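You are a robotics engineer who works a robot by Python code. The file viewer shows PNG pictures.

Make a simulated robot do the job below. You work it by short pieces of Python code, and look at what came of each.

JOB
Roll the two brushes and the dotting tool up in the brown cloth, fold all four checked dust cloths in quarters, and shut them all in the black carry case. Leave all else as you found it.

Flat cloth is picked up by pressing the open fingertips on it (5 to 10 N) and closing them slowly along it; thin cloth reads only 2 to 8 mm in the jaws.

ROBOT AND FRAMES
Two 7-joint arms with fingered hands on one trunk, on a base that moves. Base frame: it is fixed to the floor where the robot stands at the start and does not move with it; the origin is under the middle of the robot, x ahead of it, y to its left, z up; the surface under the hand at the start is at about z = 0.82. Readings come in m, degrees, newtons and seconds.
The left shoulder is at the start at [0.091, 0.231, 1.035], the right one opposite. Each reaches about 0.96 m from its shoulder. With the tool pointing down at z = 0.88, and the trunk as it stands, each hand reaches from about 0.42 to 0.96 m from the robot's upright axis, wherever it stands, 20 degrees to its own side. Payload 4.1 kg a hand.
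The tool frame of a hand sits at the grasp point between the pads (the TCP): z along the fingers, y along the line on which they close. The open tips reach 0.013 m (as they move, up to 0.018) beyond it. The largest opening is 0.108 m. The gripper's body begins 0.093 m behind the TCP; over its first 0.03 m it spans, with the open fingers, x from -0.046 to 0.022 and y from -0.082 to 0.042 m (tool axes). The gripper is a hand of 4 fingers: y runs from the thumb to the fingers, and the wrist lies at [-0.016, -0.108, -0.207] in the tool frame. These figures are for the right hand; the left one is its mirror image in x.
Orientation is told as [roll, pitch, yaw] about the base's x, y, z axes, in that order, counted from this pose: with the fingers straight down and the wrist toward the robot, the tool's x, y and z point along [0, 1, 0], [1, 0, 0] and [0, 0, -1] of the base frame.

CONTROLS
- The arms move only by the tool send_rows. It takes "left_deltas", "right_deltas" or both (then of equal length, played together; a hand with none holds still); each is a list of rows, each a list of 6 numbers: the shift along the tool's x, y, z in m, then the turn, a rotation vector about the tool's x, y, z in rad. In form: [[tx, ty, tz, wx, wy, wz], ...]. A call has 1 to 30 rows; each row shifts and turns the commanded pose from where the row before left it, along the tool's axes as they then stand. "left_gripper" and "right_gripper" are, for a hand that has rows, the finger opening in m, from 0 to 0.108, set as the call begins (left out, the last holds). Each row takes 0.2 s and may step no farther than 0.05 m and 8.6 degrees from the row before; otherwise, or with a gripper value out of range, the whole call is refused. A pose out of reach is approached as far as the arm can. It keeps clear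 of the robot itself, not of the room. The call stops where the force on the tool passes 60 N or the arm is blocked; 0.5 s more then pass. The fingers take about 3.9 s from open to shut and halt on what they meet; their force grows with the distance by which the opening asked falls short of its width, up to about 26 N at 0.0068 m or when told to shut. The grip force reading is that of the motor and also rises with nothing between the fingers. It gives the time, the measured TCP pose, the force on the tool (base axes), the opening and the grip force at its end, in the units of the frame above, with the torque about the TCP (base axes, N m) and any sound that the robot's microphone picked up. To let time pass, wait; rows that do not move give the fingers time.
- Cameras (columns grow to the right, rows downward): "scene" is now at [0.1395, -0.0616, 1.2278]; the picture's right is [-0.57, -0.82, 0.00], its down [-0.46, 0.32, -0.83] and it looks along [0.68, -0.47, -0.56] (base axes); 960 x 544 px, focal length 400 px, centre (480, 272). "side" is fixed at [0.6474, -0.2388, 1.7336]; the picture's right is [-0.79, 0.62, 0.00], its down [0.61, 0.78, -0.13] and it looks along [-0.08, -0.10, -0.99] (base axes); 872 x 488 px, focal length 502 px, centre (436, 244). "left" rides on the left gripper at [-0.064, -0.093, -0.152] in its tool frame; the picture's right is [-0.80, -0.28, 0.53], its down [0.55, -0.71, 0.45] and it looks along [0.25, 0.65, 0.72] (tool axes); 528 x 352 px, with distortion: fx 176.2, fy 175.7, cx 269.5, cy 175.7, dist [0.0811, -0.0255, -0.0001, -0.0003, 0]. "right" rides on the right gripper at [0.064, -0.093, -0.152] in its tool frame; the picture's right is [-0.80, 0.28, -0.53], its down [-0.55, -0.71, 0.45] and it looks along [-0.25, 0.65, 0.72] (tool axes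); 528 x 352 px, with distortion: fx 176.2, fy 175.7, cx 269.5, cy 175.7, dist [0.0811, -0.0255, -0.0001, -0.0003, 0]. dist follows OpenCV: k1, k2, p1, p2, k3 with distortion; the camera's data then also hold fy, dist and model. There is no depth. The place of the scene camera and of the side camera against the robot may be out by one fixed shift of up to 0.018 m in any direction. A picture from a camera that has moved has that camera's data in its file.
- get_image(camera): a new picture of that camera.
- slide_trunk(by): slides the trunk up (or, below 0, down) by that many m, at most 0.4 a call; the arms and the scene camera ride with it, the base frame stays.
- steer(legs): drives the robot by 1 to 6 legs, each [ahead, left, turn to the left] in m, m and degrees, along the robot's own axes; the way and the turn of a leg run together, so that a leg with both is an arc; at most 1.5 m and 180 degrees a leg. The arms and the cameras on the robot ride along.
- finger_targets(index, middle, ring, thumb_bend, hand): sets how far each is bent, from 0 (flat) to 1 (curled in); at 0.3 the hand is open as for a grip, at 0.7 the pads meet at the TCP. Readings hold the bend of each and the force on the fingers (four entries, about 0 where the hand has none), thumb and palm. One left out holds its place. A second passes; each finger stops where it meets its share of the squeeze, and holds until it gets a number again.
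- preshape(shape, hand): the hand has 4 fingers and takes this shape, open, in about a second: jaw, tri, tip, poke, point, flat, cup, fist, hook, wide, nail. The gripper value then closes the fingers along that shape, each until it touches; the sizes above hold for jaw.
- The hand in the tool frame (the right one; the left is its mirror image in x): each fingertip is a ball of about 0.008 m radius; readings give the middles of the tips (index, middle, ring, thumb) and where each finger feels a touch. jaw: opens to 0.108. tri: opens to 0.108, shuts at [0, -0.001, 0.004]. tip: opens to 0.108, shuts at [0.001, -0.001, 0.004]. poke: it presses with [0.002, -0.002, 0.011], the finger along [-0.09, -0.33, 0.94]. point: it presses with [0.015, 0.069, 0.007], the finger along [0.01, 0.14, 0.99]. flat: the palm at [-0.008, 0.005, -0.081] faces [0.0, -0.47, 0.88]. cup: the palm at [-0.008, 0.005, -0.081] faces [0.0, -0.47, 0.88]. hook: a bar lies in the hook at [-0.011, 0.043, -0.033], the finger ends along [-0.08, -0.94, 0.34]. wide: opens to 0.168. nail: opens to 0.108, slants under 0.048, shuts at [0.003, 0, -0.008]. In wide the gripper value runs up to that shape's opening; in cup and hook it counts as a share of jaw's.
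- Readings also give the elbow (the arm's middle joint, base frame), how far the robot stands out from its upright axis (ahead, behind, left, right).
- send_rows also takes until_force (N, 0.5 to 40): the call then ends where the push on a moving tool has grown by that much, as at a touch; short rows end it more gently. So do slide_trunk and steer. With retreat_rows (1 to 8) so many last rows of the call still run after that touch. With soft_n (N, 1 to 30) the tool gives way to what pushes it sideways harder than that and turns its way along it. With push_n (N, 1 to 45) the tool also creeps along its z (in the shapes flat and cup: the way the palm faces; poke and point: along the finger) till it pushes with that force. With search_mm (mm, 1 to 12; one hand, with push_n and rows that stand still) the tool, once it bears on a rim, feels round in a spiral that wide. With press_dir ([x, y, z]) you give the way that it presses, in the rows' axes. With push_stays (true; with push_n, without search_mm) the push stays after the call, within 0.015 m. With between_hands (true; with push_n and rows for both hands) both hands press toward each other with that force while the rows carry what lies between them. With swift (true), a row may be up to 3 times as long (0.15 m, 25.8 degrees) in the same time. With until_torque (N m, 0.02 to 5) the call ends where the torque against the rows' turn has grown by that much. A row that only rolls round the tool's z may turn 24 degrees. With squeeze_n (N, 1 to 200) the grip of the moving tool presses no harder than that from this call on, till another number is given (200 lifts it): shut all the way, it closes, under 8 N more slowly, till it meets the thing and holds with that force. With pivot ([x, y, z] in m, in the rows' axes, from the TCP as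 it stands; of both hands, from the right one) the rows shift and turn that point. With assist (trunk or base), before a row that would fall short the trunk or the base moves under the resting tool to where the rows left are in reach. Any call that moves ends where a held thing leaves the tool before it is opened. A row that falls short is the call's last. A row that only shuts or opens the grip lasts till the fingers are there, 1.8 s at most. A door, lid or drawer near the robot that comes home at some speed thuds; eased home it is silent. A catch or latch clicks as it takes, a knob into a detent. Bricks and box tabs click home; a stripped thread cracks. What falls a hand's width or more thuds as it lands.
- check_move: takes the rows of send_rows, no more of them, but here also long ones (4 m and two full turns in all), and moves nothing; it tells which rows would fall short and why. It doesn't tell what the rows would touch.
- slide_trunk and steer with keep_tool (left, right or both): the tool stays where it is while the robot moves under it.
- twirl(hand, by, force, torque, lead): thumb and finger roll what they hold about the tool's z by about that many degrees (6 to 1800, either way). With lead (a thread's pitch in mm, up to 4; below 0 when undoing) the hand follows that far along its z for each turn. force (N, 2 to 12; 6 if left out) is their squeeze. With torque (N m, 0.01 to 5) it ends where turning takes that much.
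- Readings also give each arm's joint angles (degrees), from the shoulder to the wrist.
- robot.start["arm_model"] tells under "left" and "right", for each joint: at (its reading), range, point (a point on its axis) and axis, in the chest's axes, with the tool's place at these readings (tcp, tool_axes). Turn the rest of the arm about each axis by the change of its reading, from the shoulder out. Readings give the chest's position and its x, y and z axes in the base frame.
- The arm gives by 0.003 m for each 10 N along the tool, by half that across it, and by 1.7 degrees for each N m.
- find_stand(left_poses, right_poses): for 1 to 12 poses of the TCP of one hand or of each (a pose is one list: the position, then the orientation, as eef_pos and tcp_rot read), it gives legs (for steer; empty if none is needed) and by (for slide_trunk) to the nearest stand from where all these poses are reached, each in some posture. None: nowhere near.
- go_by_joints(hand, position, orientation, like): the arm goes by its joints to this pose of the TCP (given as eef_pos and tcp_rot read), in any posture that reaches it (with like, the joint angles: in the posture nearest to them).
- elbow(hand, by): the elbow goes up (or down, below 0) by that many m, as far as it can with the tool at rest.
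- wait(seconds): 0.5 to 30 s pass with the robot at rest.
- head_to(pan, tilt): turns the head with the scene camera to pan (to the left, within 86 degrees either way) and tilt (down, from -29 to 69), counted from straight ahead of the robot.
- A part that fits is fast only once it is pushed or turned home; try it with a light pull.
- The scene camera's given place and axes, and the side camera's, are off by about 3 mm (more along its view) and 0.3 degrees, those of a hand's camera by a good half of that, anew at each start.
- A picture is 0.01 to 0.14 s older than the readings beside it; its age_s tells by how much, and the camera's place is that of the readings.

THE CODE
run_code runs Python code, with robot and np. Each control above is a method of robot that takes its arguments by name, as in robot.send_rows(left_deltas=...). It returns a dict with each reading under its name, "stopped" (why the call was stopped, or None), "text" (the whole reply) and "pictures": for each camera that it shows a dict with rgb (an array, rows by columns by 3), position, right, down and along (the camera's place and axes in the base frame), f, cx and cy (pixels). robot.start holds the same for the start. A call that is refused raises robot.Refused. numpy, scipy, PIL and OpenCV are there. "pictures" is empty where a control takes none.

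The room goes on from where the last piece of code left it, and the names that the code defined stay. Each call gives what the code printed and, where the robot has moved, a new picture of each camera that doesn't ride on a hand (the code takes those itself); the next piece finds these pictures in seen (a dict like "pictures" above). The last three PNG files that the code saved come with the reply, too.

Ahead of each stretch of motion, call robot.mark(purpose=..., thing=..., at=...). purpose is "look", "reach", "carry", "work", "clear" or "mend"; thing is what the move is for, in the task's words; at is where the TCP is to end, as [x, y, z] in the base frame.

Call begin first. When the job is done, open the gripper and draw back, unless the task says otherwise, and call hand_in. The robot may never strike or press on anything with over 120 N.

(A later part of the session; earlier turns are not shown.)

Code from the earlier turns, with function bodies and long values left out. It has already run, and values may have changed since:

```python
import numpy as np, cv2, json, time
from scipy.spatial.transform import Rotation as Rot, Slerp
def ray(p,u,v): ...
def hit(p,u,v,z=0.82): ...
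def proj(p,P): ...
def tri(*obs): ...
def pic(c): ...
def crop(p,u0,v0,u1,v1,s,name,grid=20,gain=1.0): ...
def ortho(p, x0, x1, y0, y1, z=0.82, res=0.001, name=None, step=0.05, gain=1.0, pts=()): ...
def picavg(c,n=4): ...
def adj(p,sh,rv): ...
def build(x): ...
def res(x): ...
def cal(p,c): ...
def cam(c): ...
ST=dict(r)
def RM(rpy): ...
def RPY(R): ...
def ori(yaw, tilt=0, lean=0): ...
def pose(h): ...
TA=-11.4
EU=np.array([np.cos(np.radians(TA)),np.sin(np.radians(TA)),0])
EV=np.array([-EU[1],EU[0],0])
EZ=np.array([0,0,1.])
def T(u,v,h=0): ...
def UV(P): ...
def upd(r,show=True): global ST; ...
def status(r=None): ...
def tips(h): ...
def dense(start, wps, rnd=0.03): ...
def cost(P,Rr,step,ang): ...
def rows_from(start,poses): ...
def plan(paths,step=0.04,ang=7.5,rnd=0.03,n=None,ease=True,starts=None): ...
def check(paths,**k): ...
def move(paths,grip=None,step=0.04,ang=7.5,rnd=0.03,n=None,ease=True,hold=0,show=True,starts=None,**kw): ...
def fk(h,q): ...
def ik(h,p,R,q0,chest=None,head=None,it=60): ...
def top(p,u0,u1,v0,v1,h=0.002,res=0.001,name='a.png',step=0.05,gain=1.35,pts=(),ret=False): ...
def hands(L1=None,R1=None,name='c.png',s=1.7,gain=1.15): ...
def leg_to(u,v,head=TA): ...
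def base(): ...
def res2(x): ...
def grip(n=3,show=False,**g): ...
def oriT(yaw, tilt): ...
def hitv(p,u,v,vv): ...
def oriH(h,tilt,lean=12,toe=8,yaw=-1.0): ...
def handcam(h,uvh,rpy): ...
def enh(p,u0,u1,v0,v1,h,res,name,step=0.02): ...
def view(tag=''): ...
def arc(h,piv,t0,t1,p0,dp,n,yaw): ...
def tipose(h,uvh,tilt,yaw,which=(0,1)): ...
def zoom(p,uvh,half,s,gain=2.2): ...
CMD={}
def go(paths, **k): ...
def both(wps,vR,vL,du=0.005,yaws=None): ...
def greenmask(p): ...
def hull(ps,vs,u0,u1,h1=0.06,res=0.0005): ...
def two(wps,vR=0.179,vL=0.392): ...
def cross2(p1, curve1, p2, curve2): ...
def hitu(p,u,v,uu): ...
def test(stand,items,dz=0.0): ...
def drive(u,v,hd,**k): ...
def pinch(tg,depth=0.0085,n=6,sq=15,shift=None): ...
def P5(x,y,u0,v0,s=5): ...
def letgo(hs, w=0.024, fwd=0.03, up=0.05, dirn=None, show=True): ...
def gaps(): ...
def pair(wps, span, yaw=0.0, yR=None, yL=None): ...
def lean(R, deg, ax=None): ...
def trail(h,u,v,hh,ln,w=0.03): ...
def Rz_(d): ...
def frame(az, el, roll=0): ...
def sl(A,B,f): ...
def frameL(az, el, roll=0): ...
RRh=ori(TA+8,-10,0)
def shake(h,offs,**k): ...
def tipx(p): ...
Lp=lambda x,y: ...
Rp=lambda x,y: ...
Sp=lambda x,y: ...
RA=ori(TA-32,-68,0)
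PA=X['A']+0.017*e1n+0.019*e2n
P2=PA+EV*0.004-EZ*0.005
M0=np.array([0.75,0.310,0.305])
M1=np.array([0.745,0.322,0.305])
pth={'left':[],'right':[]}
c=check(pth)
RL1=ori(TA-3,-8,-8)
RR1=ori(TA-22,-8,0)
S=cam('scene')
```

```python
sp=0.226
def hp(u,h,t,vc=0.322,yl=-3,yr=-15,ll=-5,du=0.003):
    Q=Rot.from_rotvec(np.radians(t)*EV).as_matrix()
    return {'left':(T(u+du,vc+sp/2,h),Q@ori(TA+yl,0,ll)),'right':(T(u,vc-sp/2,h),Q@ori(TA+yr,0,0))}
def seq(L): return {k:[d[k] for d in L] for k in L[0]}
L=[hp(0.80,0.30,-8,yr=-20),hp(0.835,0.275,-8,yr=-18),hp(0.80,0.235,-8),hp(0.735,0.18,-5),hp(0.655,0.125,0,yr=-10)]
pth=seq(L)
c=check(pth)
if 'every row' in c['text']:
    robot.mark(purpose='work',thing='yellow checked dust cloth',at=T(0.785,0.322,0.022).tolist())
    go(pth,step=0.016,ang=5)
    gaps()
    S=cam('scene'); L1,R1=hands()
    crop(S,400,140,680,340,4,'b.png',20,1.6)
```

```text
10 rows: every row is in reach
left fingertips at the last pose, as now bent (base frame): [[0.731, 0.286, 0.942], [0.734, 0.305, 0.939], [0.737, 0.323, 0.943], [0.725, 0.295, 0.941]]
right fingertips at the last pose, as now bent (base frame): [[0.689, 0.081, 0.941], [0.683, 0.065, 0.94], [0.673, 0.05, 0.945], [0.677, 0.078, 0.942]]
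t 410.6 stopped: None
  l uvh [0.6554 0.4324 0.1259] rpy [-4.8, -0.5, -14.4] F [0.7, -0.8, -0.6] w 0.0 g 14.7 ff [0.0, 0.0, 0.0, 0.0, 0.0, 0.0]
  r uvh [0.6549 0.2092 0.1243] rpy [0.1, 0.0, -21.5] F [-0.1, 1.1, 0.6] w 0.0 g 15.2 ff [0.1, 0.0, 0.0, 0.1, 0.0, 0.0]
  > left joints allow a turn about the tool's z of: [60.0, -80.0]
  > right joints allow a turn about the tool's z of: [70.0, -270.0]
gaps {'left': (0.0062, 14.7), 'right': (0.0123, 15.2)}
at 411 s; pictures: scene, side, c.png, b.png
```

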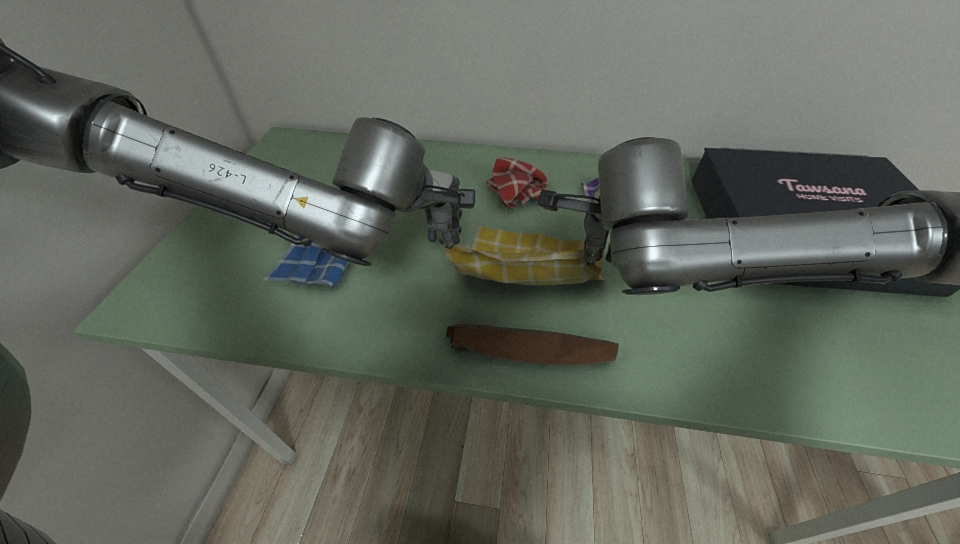

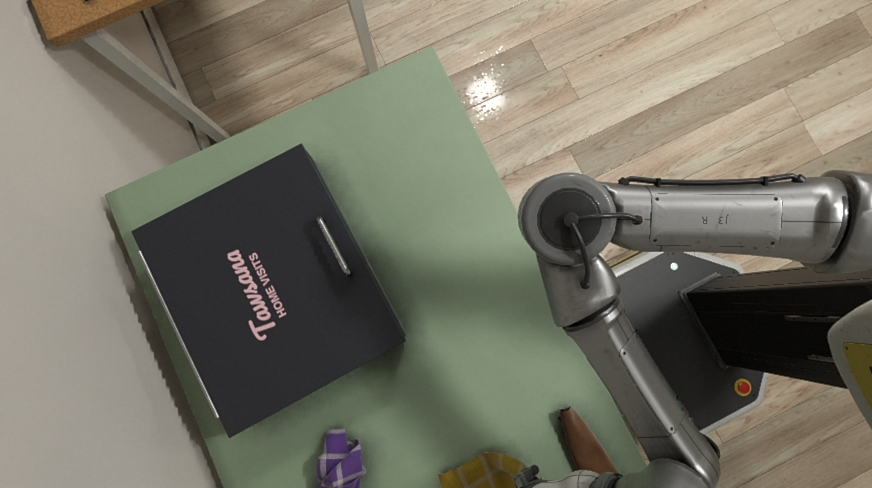

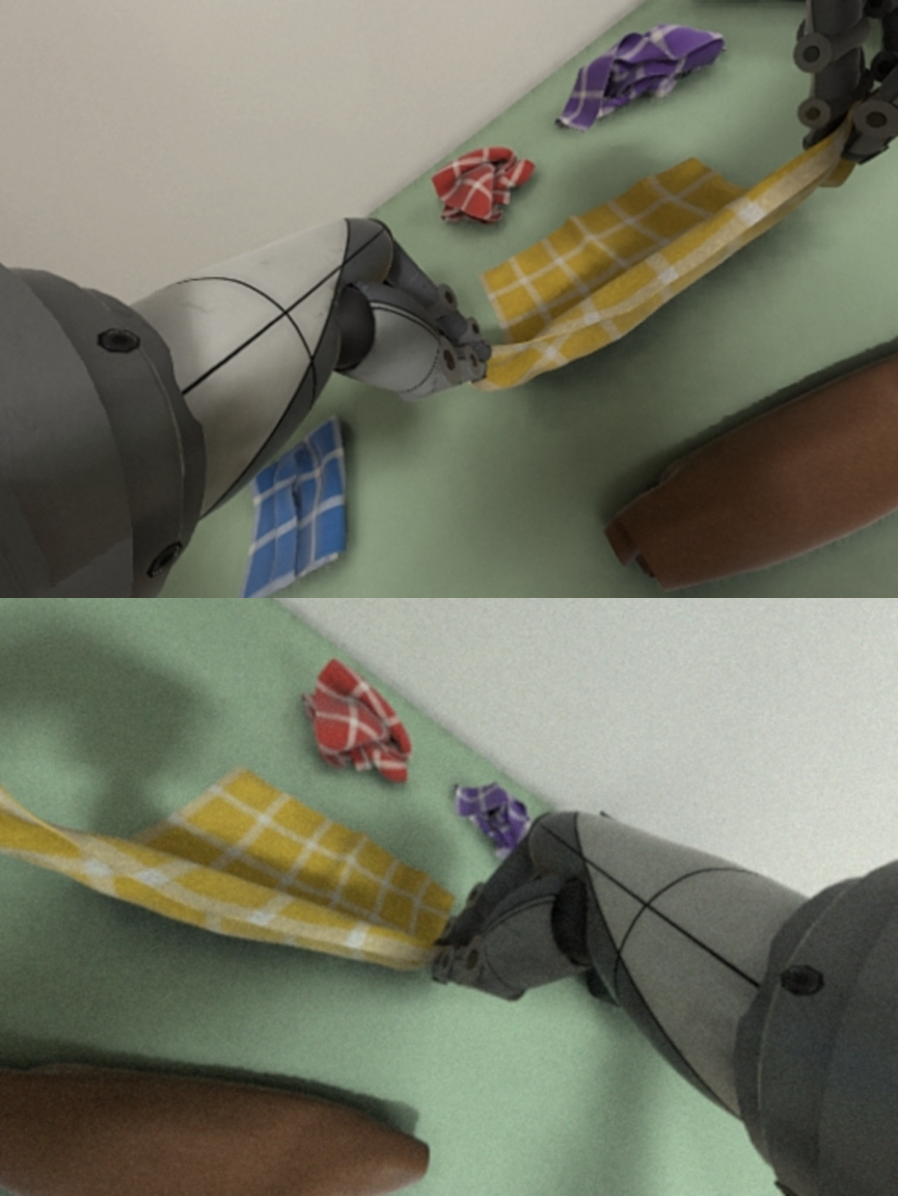

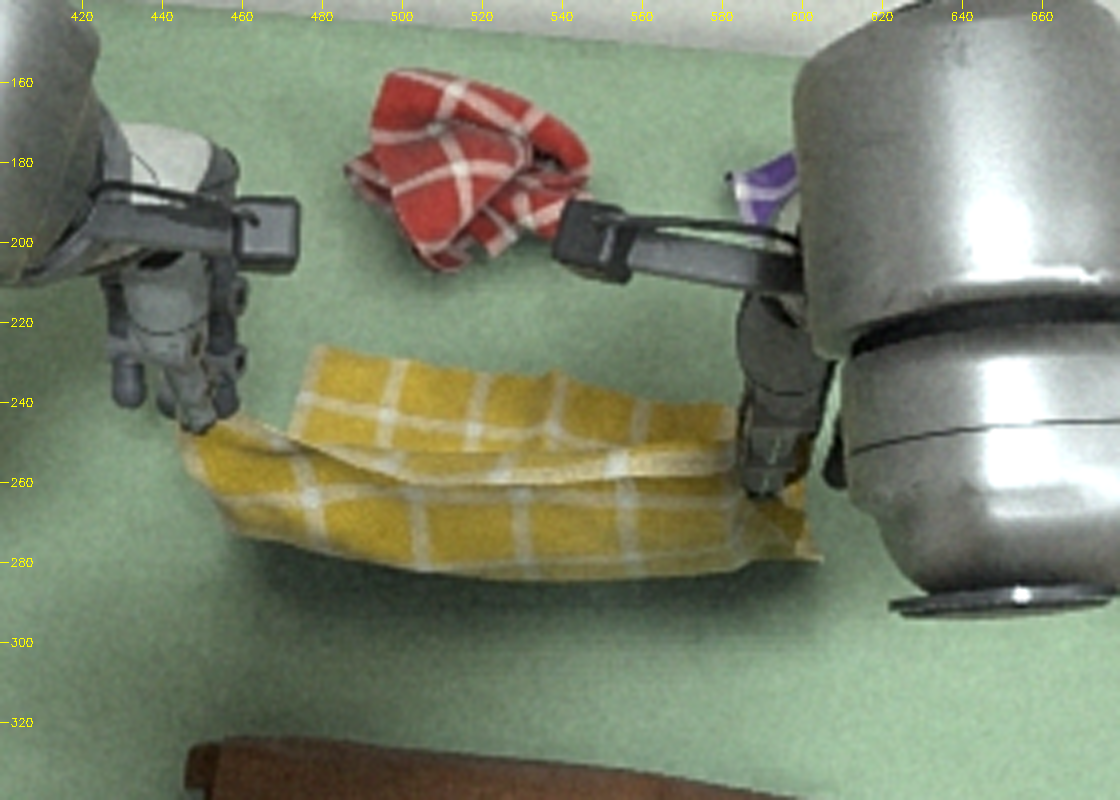

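```python
top(L1,0.62,0.92,0.10,0.50,0.002,0.0004,'a.png',0.02,gain=1.5)
top(R1,0.62,0.92,0.10,0.50,0.002,0.0004,'b.png',0.02,gain=1.3)
top(cam('side'),0.62,0.92,0.10,0.30,0.002,0.0004,'c.png',0.02,gain=1.6)
print(tips('left').round(4));print(tips('right').round(4))
```

```text
[[0.6561 0.4231 0.1226]
 [0.6569 0.4422 0.1204]
 [0.6565 0.4606 0.1234]
 [0.6502 0.4313 0.1234]]
[[0.6598 0.216  0.1195]
 [0.6577 0.1996 0.1184]
 [0.6505 0.1826 0.1234]
 [0.6471 0.2122 0.1207]]
at 411 s; pictures: a.png, b.png, c.png
```

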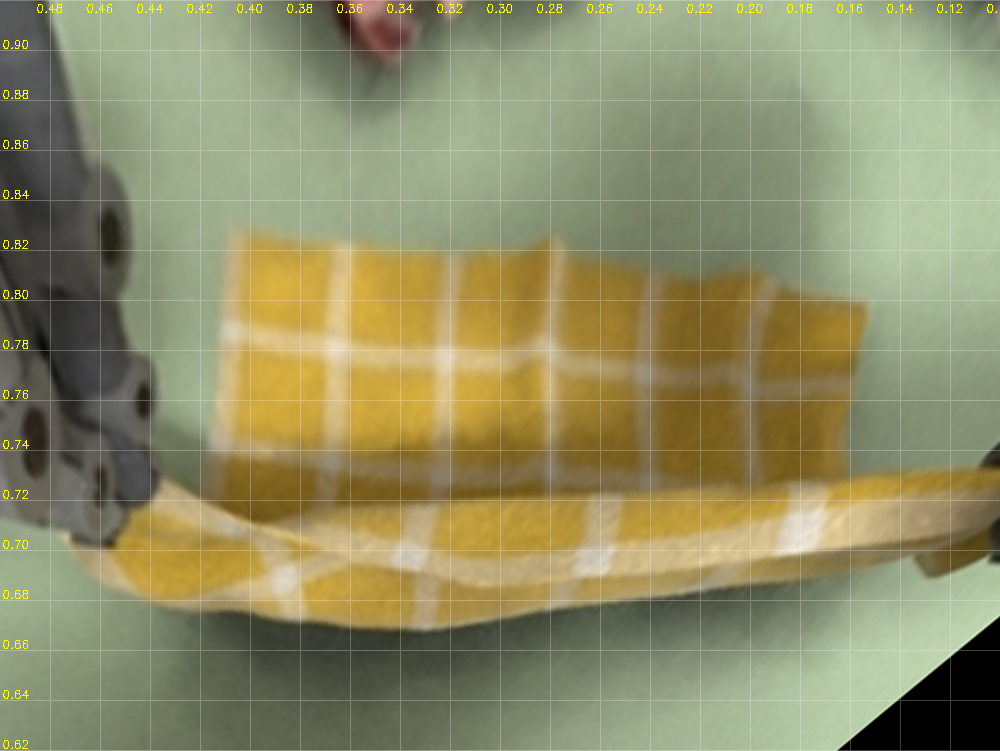

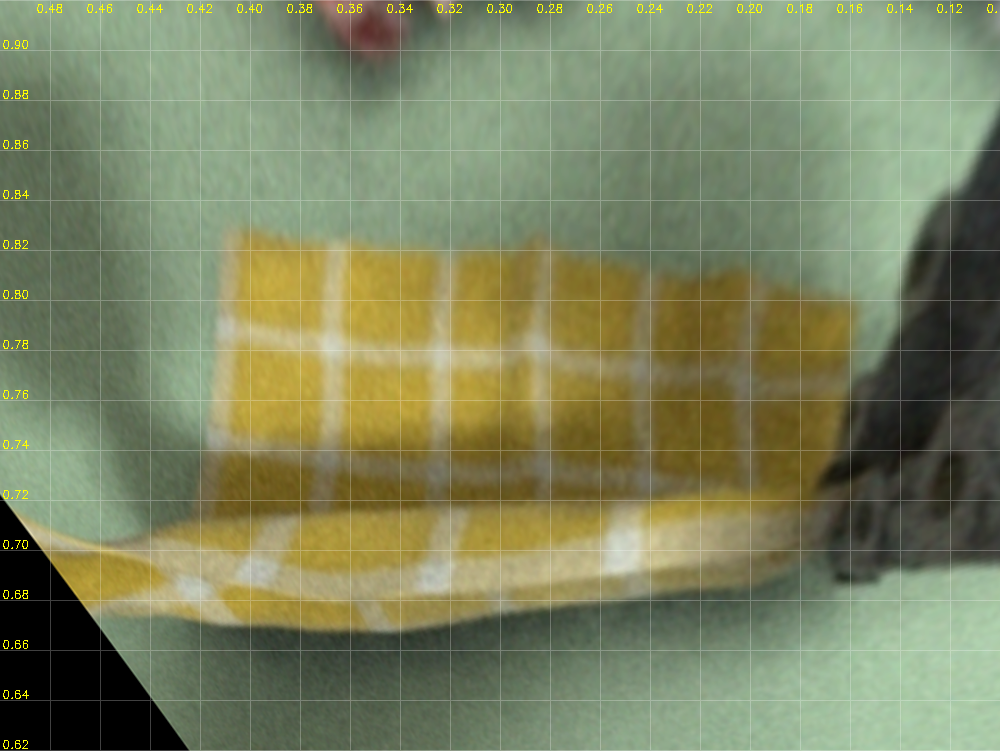

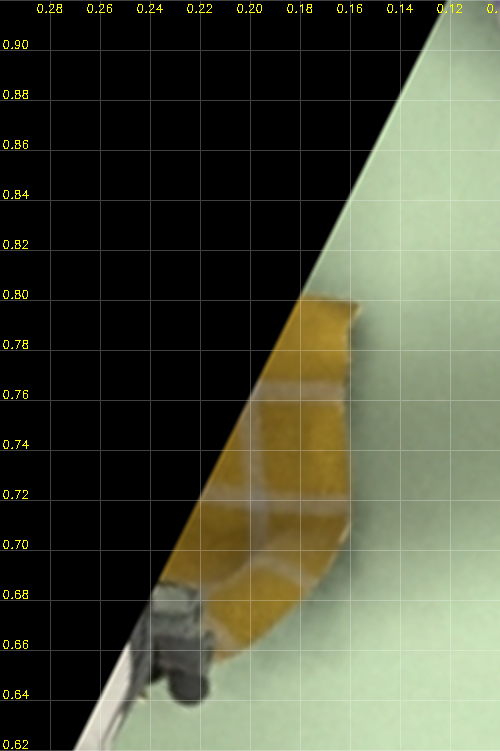

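```python
def oq(yaw,t,ll=0,ya=-6):
    a=np.radians(ya); ax=-np.sin(a)*EU+np.cos(a)*EV
    return Rot.from_rotvec(np.radians(t)*ax).as_matrix()@ori(TA+yaw,0,ll)
pth={'left':[(T(0.705,0.424,0.118),oq(-5,10,-3)),(T(0.762,0.414,0.094),oq(-6,24)),(T(0.802,0.409,0.054),oq(-6,36)),(T(0.820,0.408,0.023),oq(-6,40))],
     'right':[(T(0.680,0.199,0.107),oq(-9,10)),(T(0.728,0.190,0.083),oq(-8,24)),(T(0.761,0.186,0.049),oq(-7,36)),(T(0.777,0.184,0.023),oq(-6,40))]}
c=check(pth)
if 'every row' in c['text']:
    go(pth,step=0.016,ang=5)
    gaps()
    S=cam('scene'); L1,R1=hands()
    top(L1,0.62,0.92,0.10,0.50,0.002,0.0004,'a.png',0.02,gain=1.5)
    top(S,0.62,0.92,0.10,0.50,0.002,0.0004,'b.png',0.02,gain=1.5)
```

```text
7 rows: every row is in reach
left fingertips at the last pose, as now bent (base frame): [[0.881, 0.23, 0.838], [0.885, 0.249, 0.839], [0.893, 0.266, 0.843], [0.878, 0.239, 0.843]]
right fingertips at the last pose, as now bent (base frame): [[0.8, 0.033, 0.837], [0.795, 0.018, 0.836], [0.79, 0.001, 0.843], [0.79, 0.03, 0.845]]
t 414.3 stopped: None
  l uvh [0.8212 0.4052 0.0241] rpy [0.3, 39.8, -17.1] F [-2.4, -1.4, -1.9] w 0.0 g 15.6 ff [0.1, 0.1, 0.1, 0.0, 0.1, 0.1]
  r uvh [0.7771 0.1841 0.0227] rpy [0.1, 40.0, -17.3] F [-1.0, 1.6, -1.0] w 0.0 g 15.0 ff [0.1, 0.0, 0.0, 0.0, 0.0, 0.0]
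  > left joints allow a turn about the tool's z of: [0.0, -10.0]
  > right joints allow a turn about the tool's z of: [40.0, -60.0]
gaps {'left': (0.0062, 15.6), 'right': (0.0122, 15.0)}
at 414 s; pictures: scene, side, c.png, a.png, b.png
```

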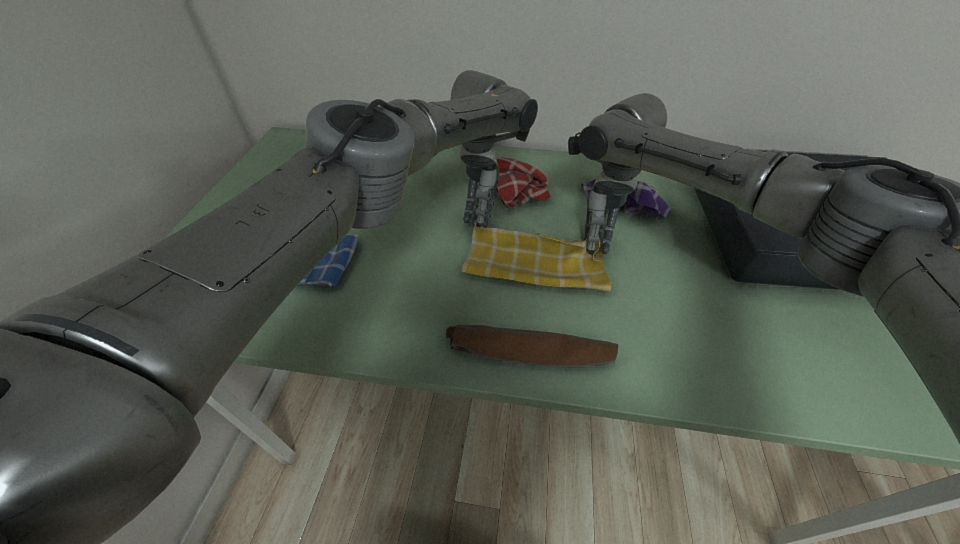

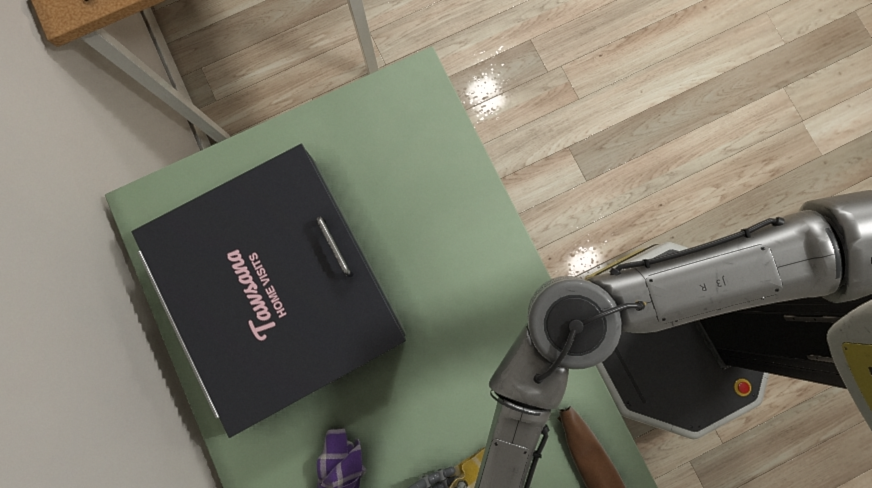

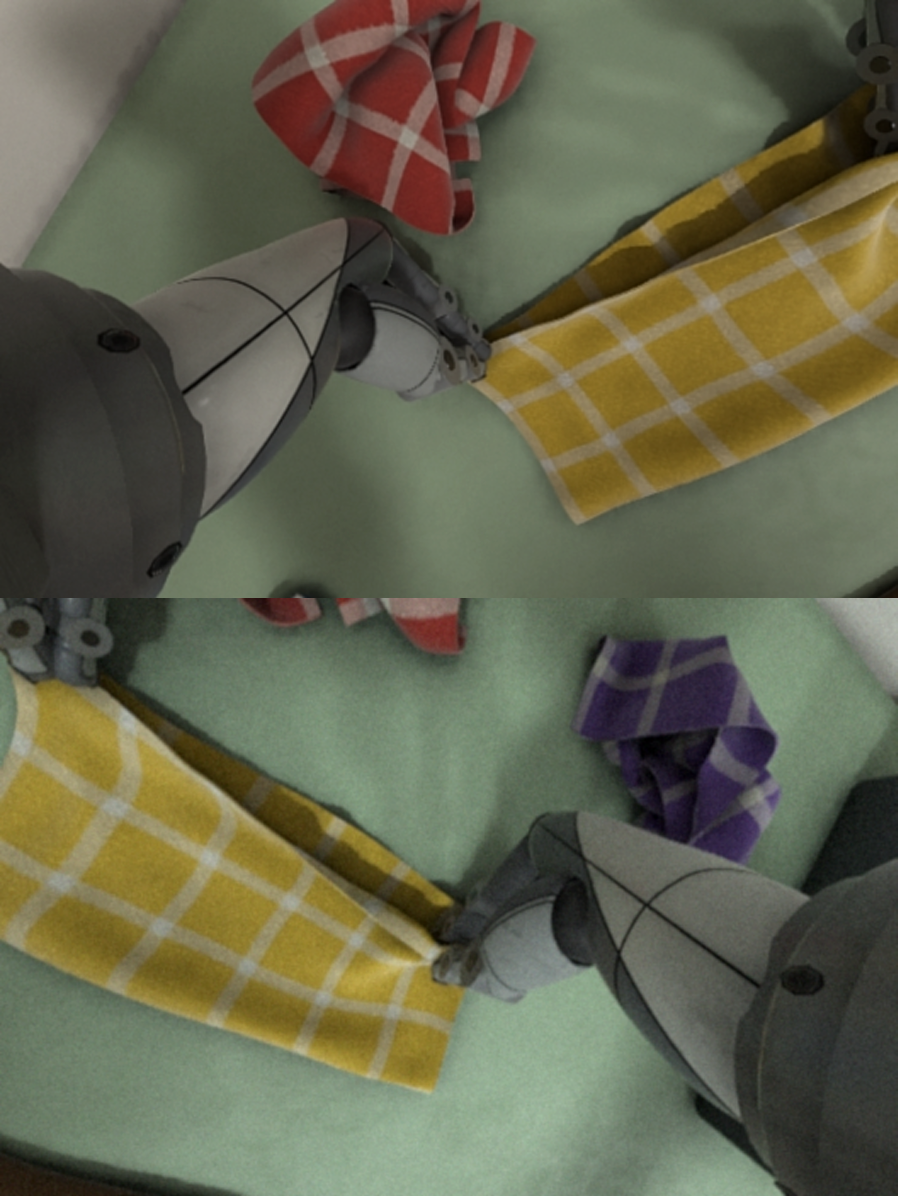

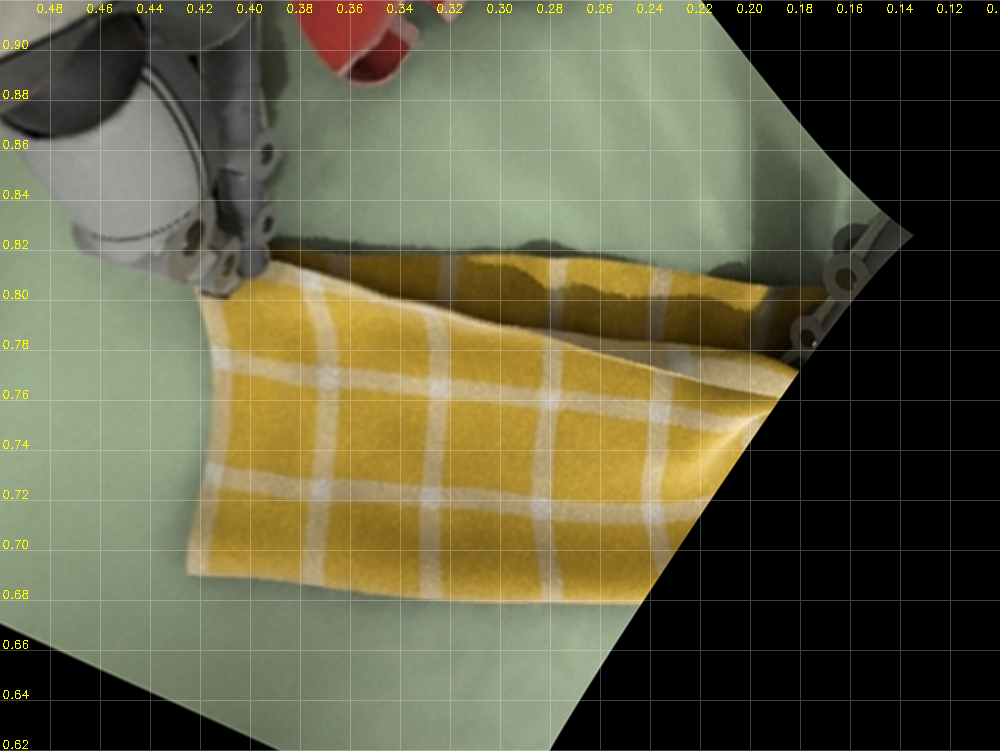

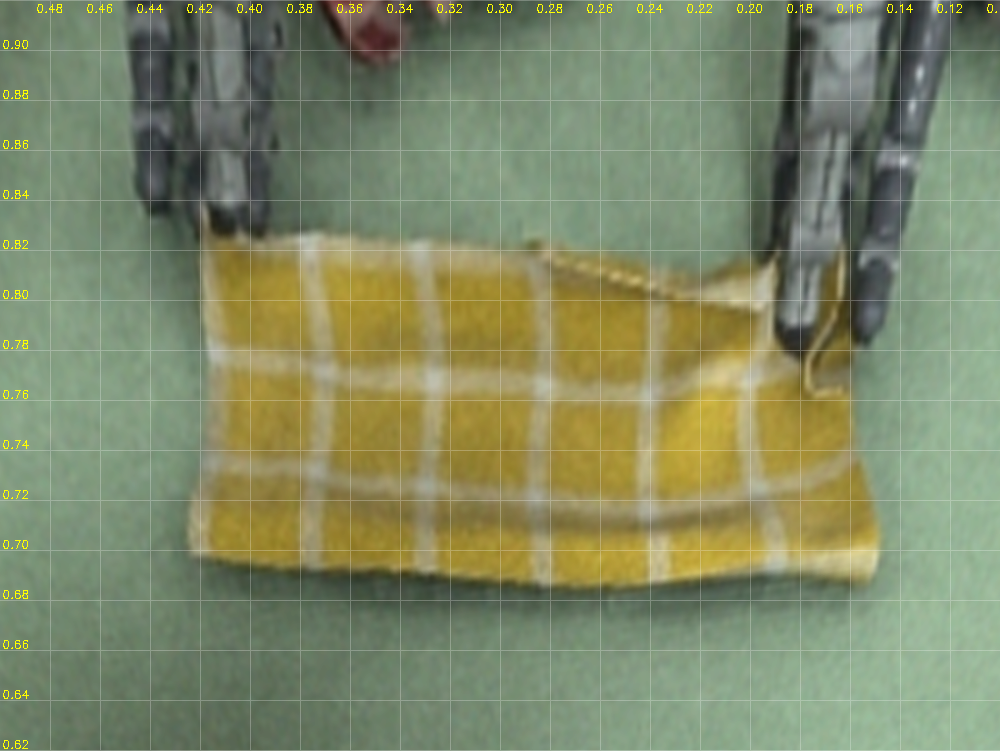

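```python
Rq=oq(-6,40)
go({'right':[(T(0.784,0.180,0.022),Rq)]},n=2,ease=False,show=False)
robot.mark(purpose='clear',thing='yellow checked dust cloth',at=T(0.80,0.29,0.09).tolist())
y=Rq[:,1]
pL=CMD['left'][0]-y*0.006; pR=CMD['right'][0]-y*0.009
go({'left':[(pL,Rq)],'right':[(pR,Rq)]},n=5,ease=False,grip={'left':0.02,'right':0.022},show=False)
go({'left':[(pL+EU*0.012+EZ*0.008,oq(-6,36)),(pL+EU*0.005+EZ*0.07,oq(-6,20))],'right':[(pR+EU*0.026+EZ*0.004,Rq),(pR+EU*0.03+EZ*0.07,oq(-6,20))]},step=0.018,rnd=0.015)
S=cam('scene'); L1,R1=hands()
top(L1,0.62,0.92,0.10,0.50,0.002,0.0004,'a.png',0.02,gain=1.5)
top(S,0.62,0.92,0.10,0.50,0.002,0.0004,'b.png',0.02,gain=1.5)
```

```text
t 419.3 stopped: None
  l uvh [0.8182 0.4066 0.0993] rpy [0.1, 19.9, -17.2] F [-2.5, -1.3, -1.3] w 0.0186 g 0.0 ff [0.1, 0.1, 0.0, 0.0, 0.0, 0.0]
  r uvh [0.807  0.1805 0.0972] rpy [-0.1, 19.9, -17.3] F [-0.7, 2.0, -2.1] w 0.0223 g 0.0 ff [0.1, 0.1, 0.0, 0.1, 0.1, 0.0]
  > left joints allow a turn about the tool's z of: [70.0, -50.0]
  > right joints allow a turn about the tool's z of: [50.0, -90.0]
at 419 s; pictures: scene, side, c.png, a.png, b.png
```

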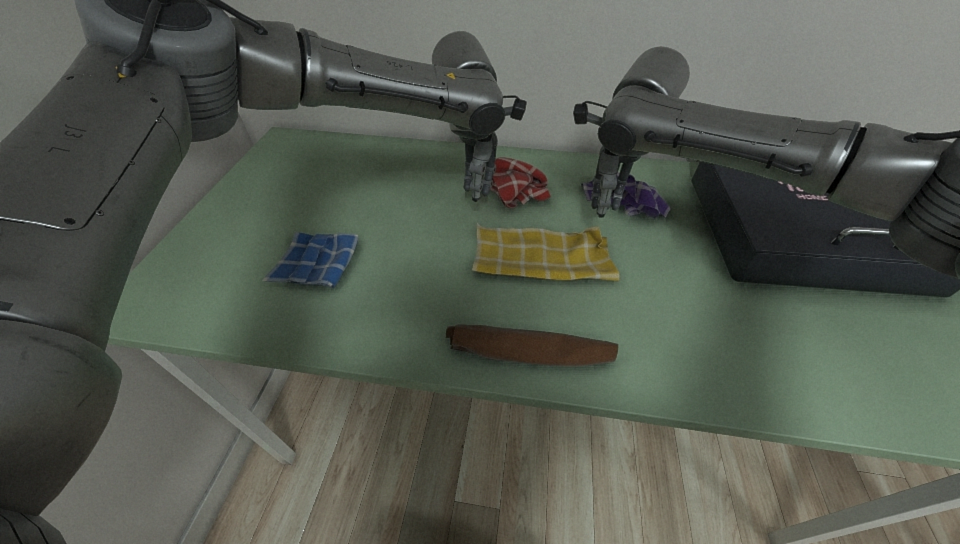

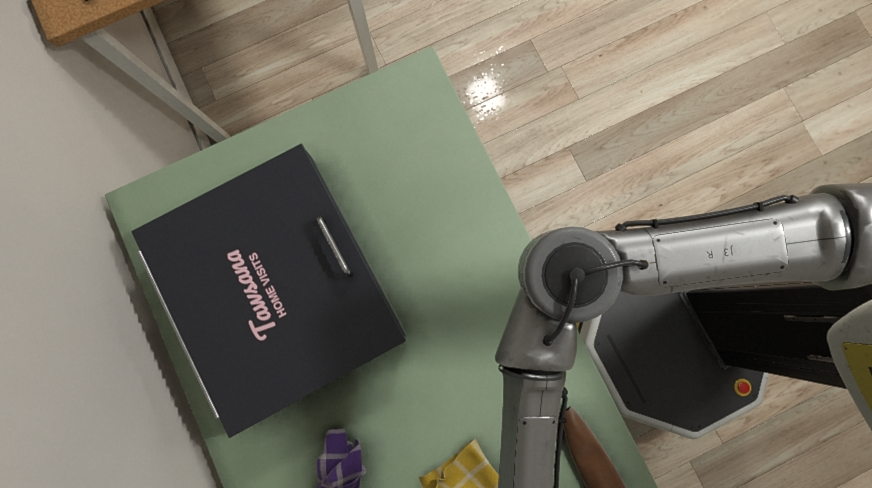

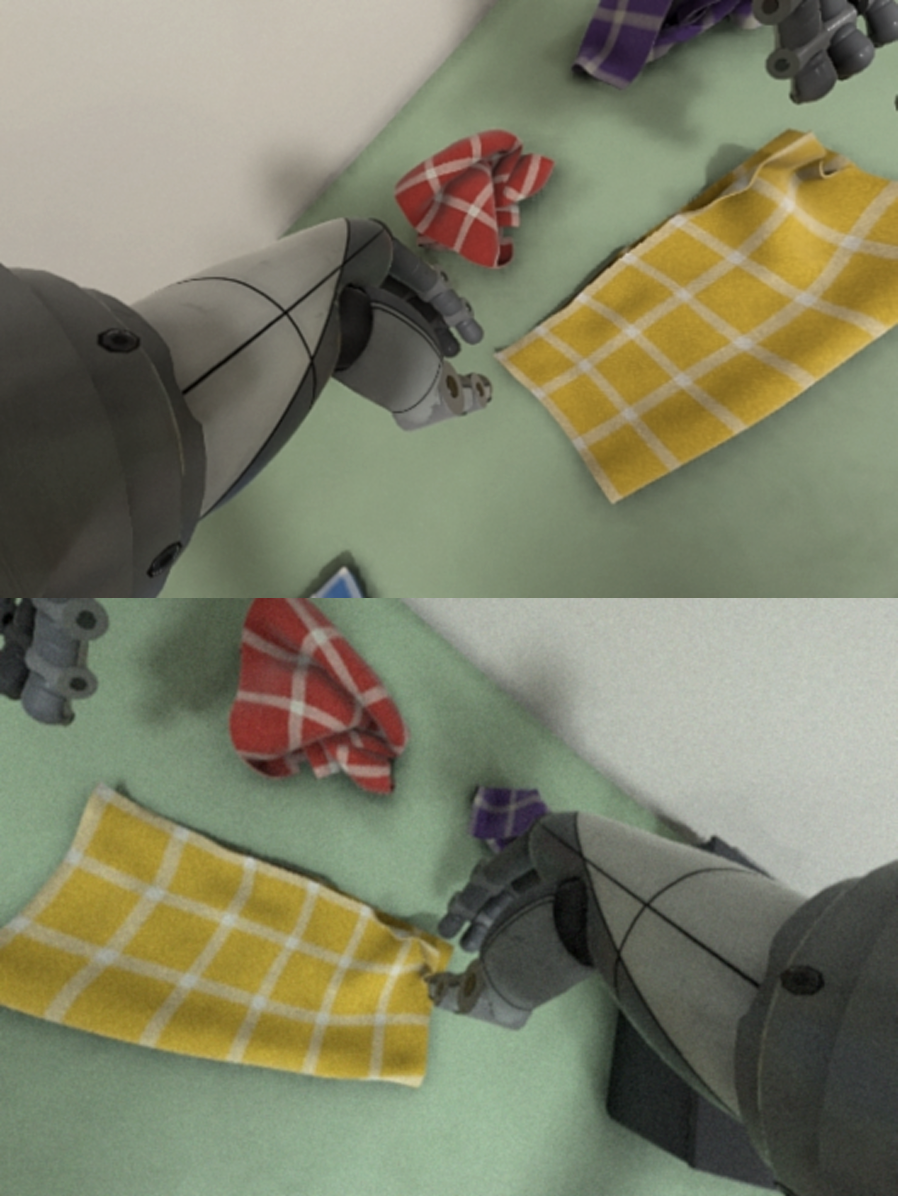

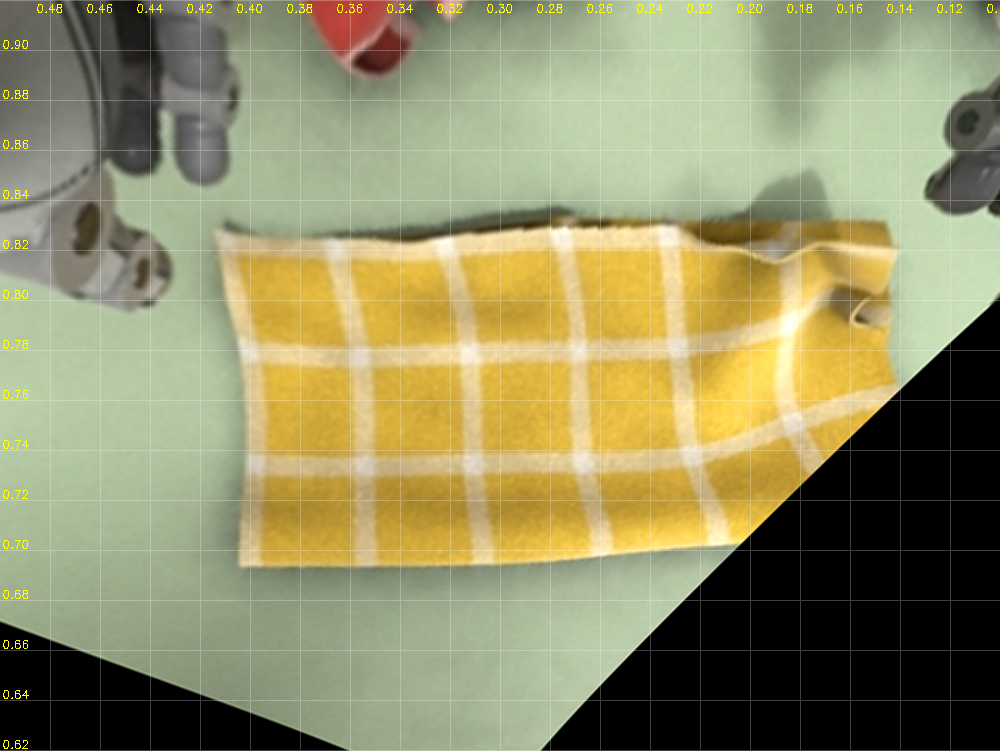

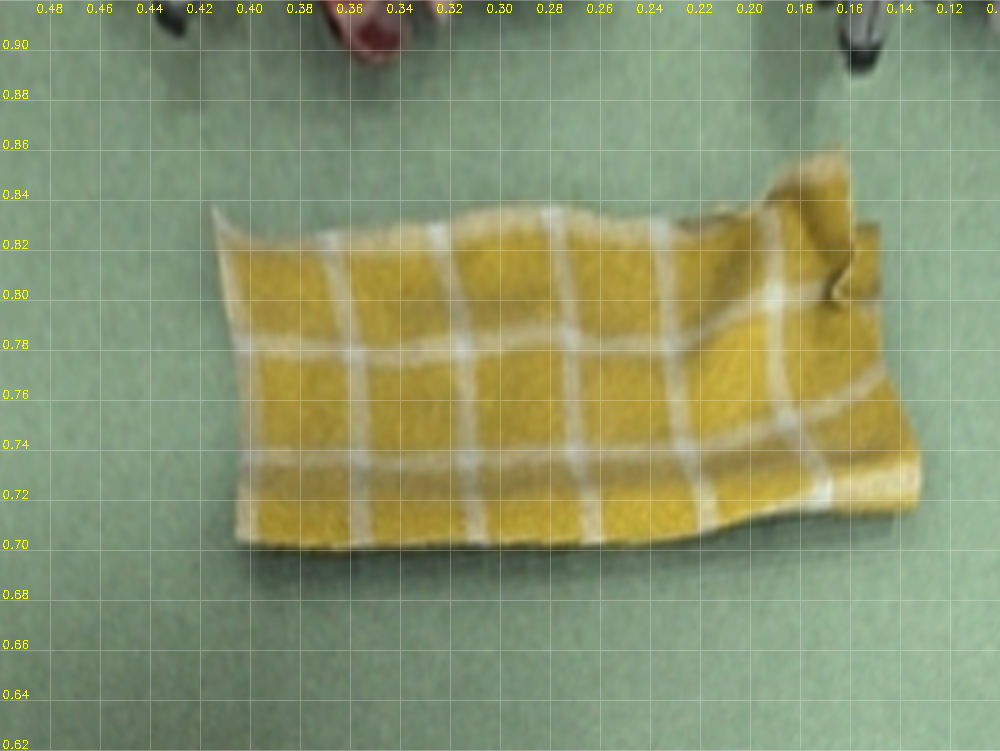

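```python
RLf=ori(TA-86); RRf=ori(TA+94)
tg={'left':(0.713,0.269,RLf),'right':(0.806,0.276,RRf)}
pth={'left':[(T(0.75,0.37,0.10),ori(TA-50,8)),(T(0.713,0.30,0.075),RLf),(T(0.713,0.269,0.045),RLf)],
     'right':[(T(0.81,0.19,0.10),ori(TA+50,8)),(T(0.806,0.245,0.075),RRf),(T(0.806,0.276,0.045),RRf)]}
def facing(wps,sp,near='left',yaw=0.):
    # wps: (u,v,h,lean) of the middle; hands face each other along v, one behind the other
    o={'left':[],'right':[]}; a=np.radians(yaw); ax=np.cos(a)*EU+np.sin(a)*EV
    for u,v,h,t in wps:
        for k in o:
            s=-1 if k==near else 1
            o[k].append((T(u,v,h)+s*ax*sp/2,lean(ori(TA+yaw+(-90 if k=='left' else 90)),t,ax)))
    return o
lay=facing([(0.76,0.272,0.15,0),(0.66,0.19,0.165,-3),(0.575,0.125,0.135,-8),(0.57,0.09,0.095,-14),(0.57,0.035,0.05,-20),(0.57,-0.02,0.026,-22)],0.093)
c=check({h:pth[h]+lay[h] for h in pth})
if 'every row' in c['text']:
    robot.mark(purpose='reach',thing='yellow checked dust cloth',at=T(0.76,0.272,0.0075).tolist())
    go(pth,grip={'left':0.04,'right':0.04},step=0.03,show=False)
    print(tips('left').round(4));print(tips('right').round(4))
    r=pinch(tg,n=8,depth=0.0075)
    robot.mark(purpose='work',thing='yellow checked dust cloth',at=T(0.57,-0.02,0.026).tolist())
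    go({h:[(T(u,v,0.05),R)] for h,(u,v,R) in tg.items()},step=0.014)
    gaps()
    S=cam('scene'); L1,R1=hands()
    crop(S,440,180,660,310,5,'b.png',20,1.6)
```

```text
29 rows: every row is in reach
left fingertips at the last pose, as now bent (base frame): [[0.498, -0.135, 0.832], [0.517, -0.14, 0.833], [0.534, -0.145, 0.837], [0.514, -0.106, 0.847]]
right fingertips at the last pose, as now bent (base frame): [[0.595, -0.12, 0.85], [0.614, -0.123, 0.849], [0.63, -0.128, 0.852], [0.598, -0.157, 0.836]]
[[0.7037 0.2396 0.0408]
 [0.7228 0.2409 0.0422]
 [0.741  0.2408 0.0461]
 [0.7112 0.2956 0.0428]]
[[0.7951 0.3023 0.0413]
 [0.8146 0.303  0.0401]
 [0.8311 0.3055 0.0439]
 [0.8095 0.2485 0.0424]]
t 425.3 stopped: None
  l uvh [0.711  0.2672 0.0133] rpy [0.5, 0.0, -97.3] F [-1.1, -1.5, 7.5] w 0.0381 g 0.0 ff [0.0, 0.0, 0.0, 0.1, 0.0, 0.0]
  r uvh [0.8066 0.2762 0.0134] rpy [-0.3, 0.1, 82.3] F [2.4, -1.1, 10.9] w 0.0406 g 0.1 ff [0.1, 0.1, 0.0, 0.0, 0.0, 0.0]
  > left joints allow a turn about the tool's z of: [50.0, -10.0]
  > right joints allow a turn about the tool's z of: [80.0, -10.0]
t 429.4 stopped: None
  l uvh [0.7119 0.2675 0.0132] rpy [0.5, 0.1, -97.3] F [-0.2, -3.8, 5.0] w 0.0 g 15.0 ff [0.0, 0.1, 0.0, 0.0, 0.0, 0.1]
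  r uvh [0.8063 0.2771 0.0139] rpy [-0.2, 0.1, 82.3] F [0.7, -0.6, 11.7] w 0.0 g 14.6 ff [0.0, 0.0, 0.0, 0.1, 0.0, 0.0]
  > left joints allow a turn about the tool's z of: [50.0, -10.0]
  > right joints allow a turn about the tool's z of: [80.0, -10.0]
  gap left 0.0152
  gap right 0.0173
t 431.2 stopped: None
  l uvh [0.7111 0.2677 0.051 ] rpy [0.3, 0.1, -97.4] F [0.5, -1.7, -3.8] w 0.0 g 15.0 ff [0.0, 0.0, 0.0, 0.0, 0.1, 0.0]
  r uvh [0.8065 0.2759 0.0492] rpy [0.0, 0.1, 82.3] F [1.1, -0.4, -1.9] w 0.0 g 14.7 ff [0.0, 0.0, 0.0, 0.0, 0.1, 0.0]
  > left joints allow a turn about the tool's z of: [60.0, -10.0]
  > right joints allow a turn about the tool's z of: [80.0, -20.0]
gaps {'left': (0.0151, 15.0), 'right': (0.0173, 14.7)}
at 431 s; pictures: scene, side, c.png, b.png
```

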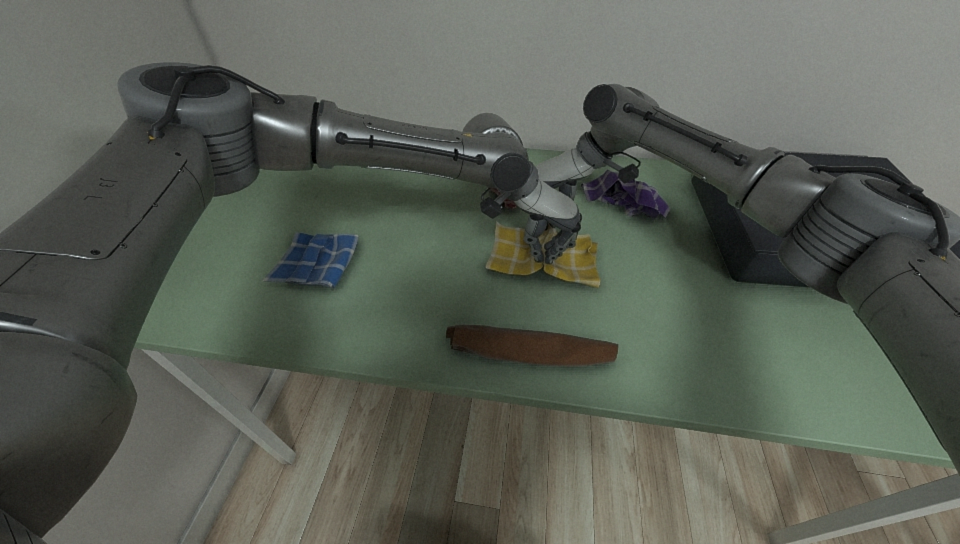

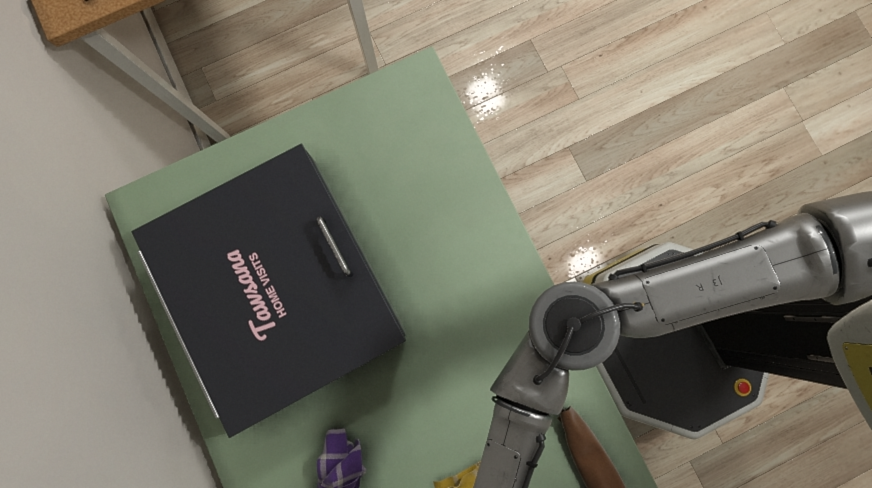

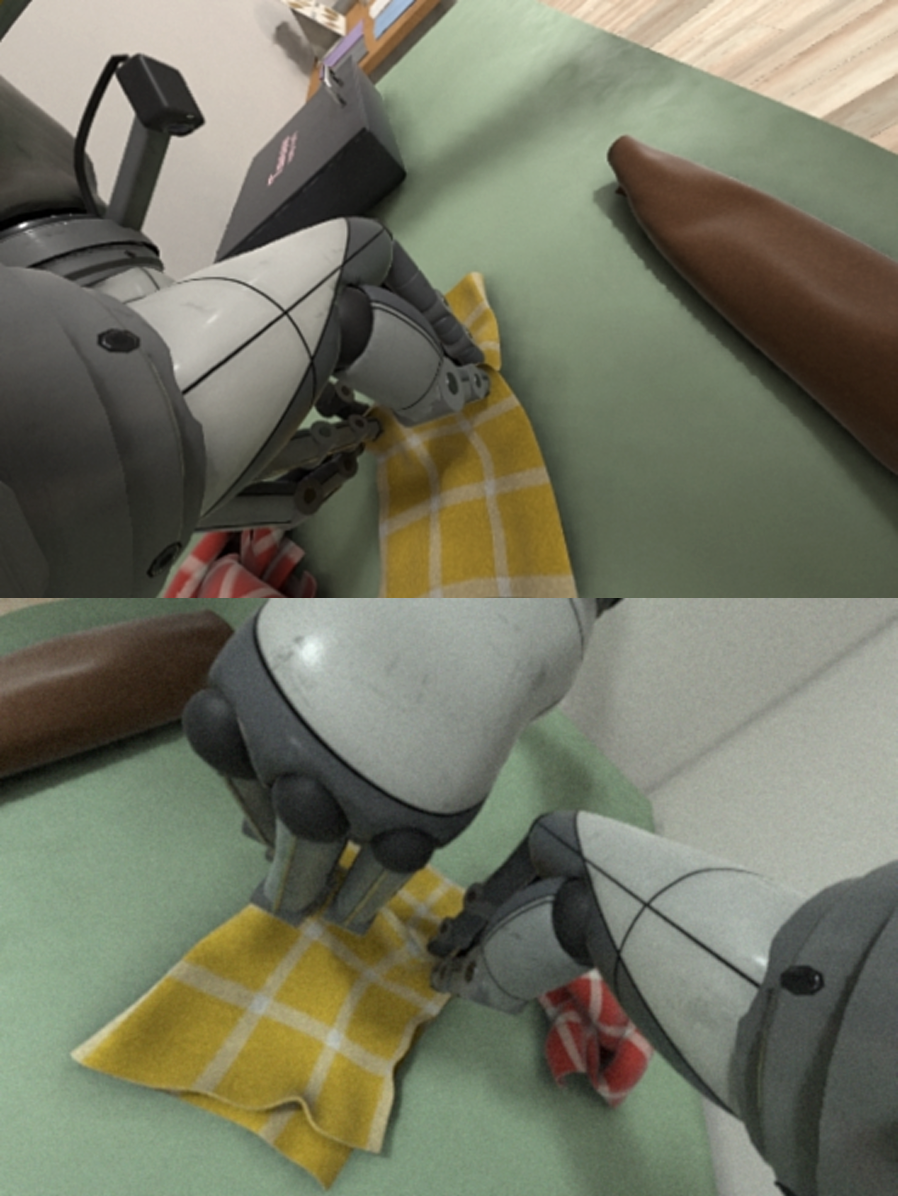

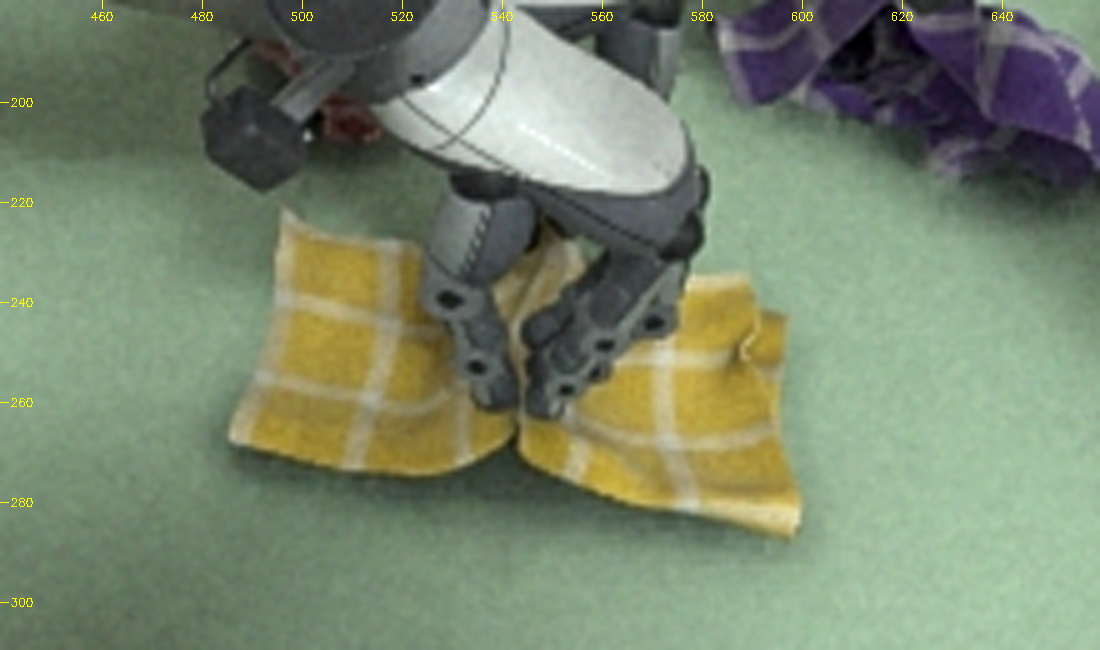

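```python
lay=facing([(0.755,0.27,0.13,0),(0.67,0.20,0.17,-2),(0.585,0.125,0.15,-5)],0.094,yaw=2)
go(lay,step=0.024,ang=5)
gaps()
S=cam('scene'); L1,R1=hands()
crop(S,540,200,760,380,4,'b.png',20,1.6)
```

```text
t 435.4 stopped: None
  l uvh [0.5362 0.12   0.1493] rpy [0.4, 5.1, -99.5] F [0.5, -2.2, -3.6] w 0.0 g 15.2 ff [0.0, 0.0, 0.0, 0.1, 0.0, 0.1]
  r uvh [0.6317 0.1262 0.1492] rpy [0.1, -5.0, 80.5] F [1.5, 0.2, -0.2] w 0.0 g 14.9 ff [0.0, 0.0, 0.0, 0.0, 0.0, 0.0]
  > left joints allow a turn about the tool's z of: [80.0, -150.0]
  > right joints allow a turn about the tool's z of: [80.0, -130.0]
gaps {'left': (0.0158, 15.2), 'right': (0.0171, 14.9)}
at 436 s; pictures: scene, side, c.png, b.png
```

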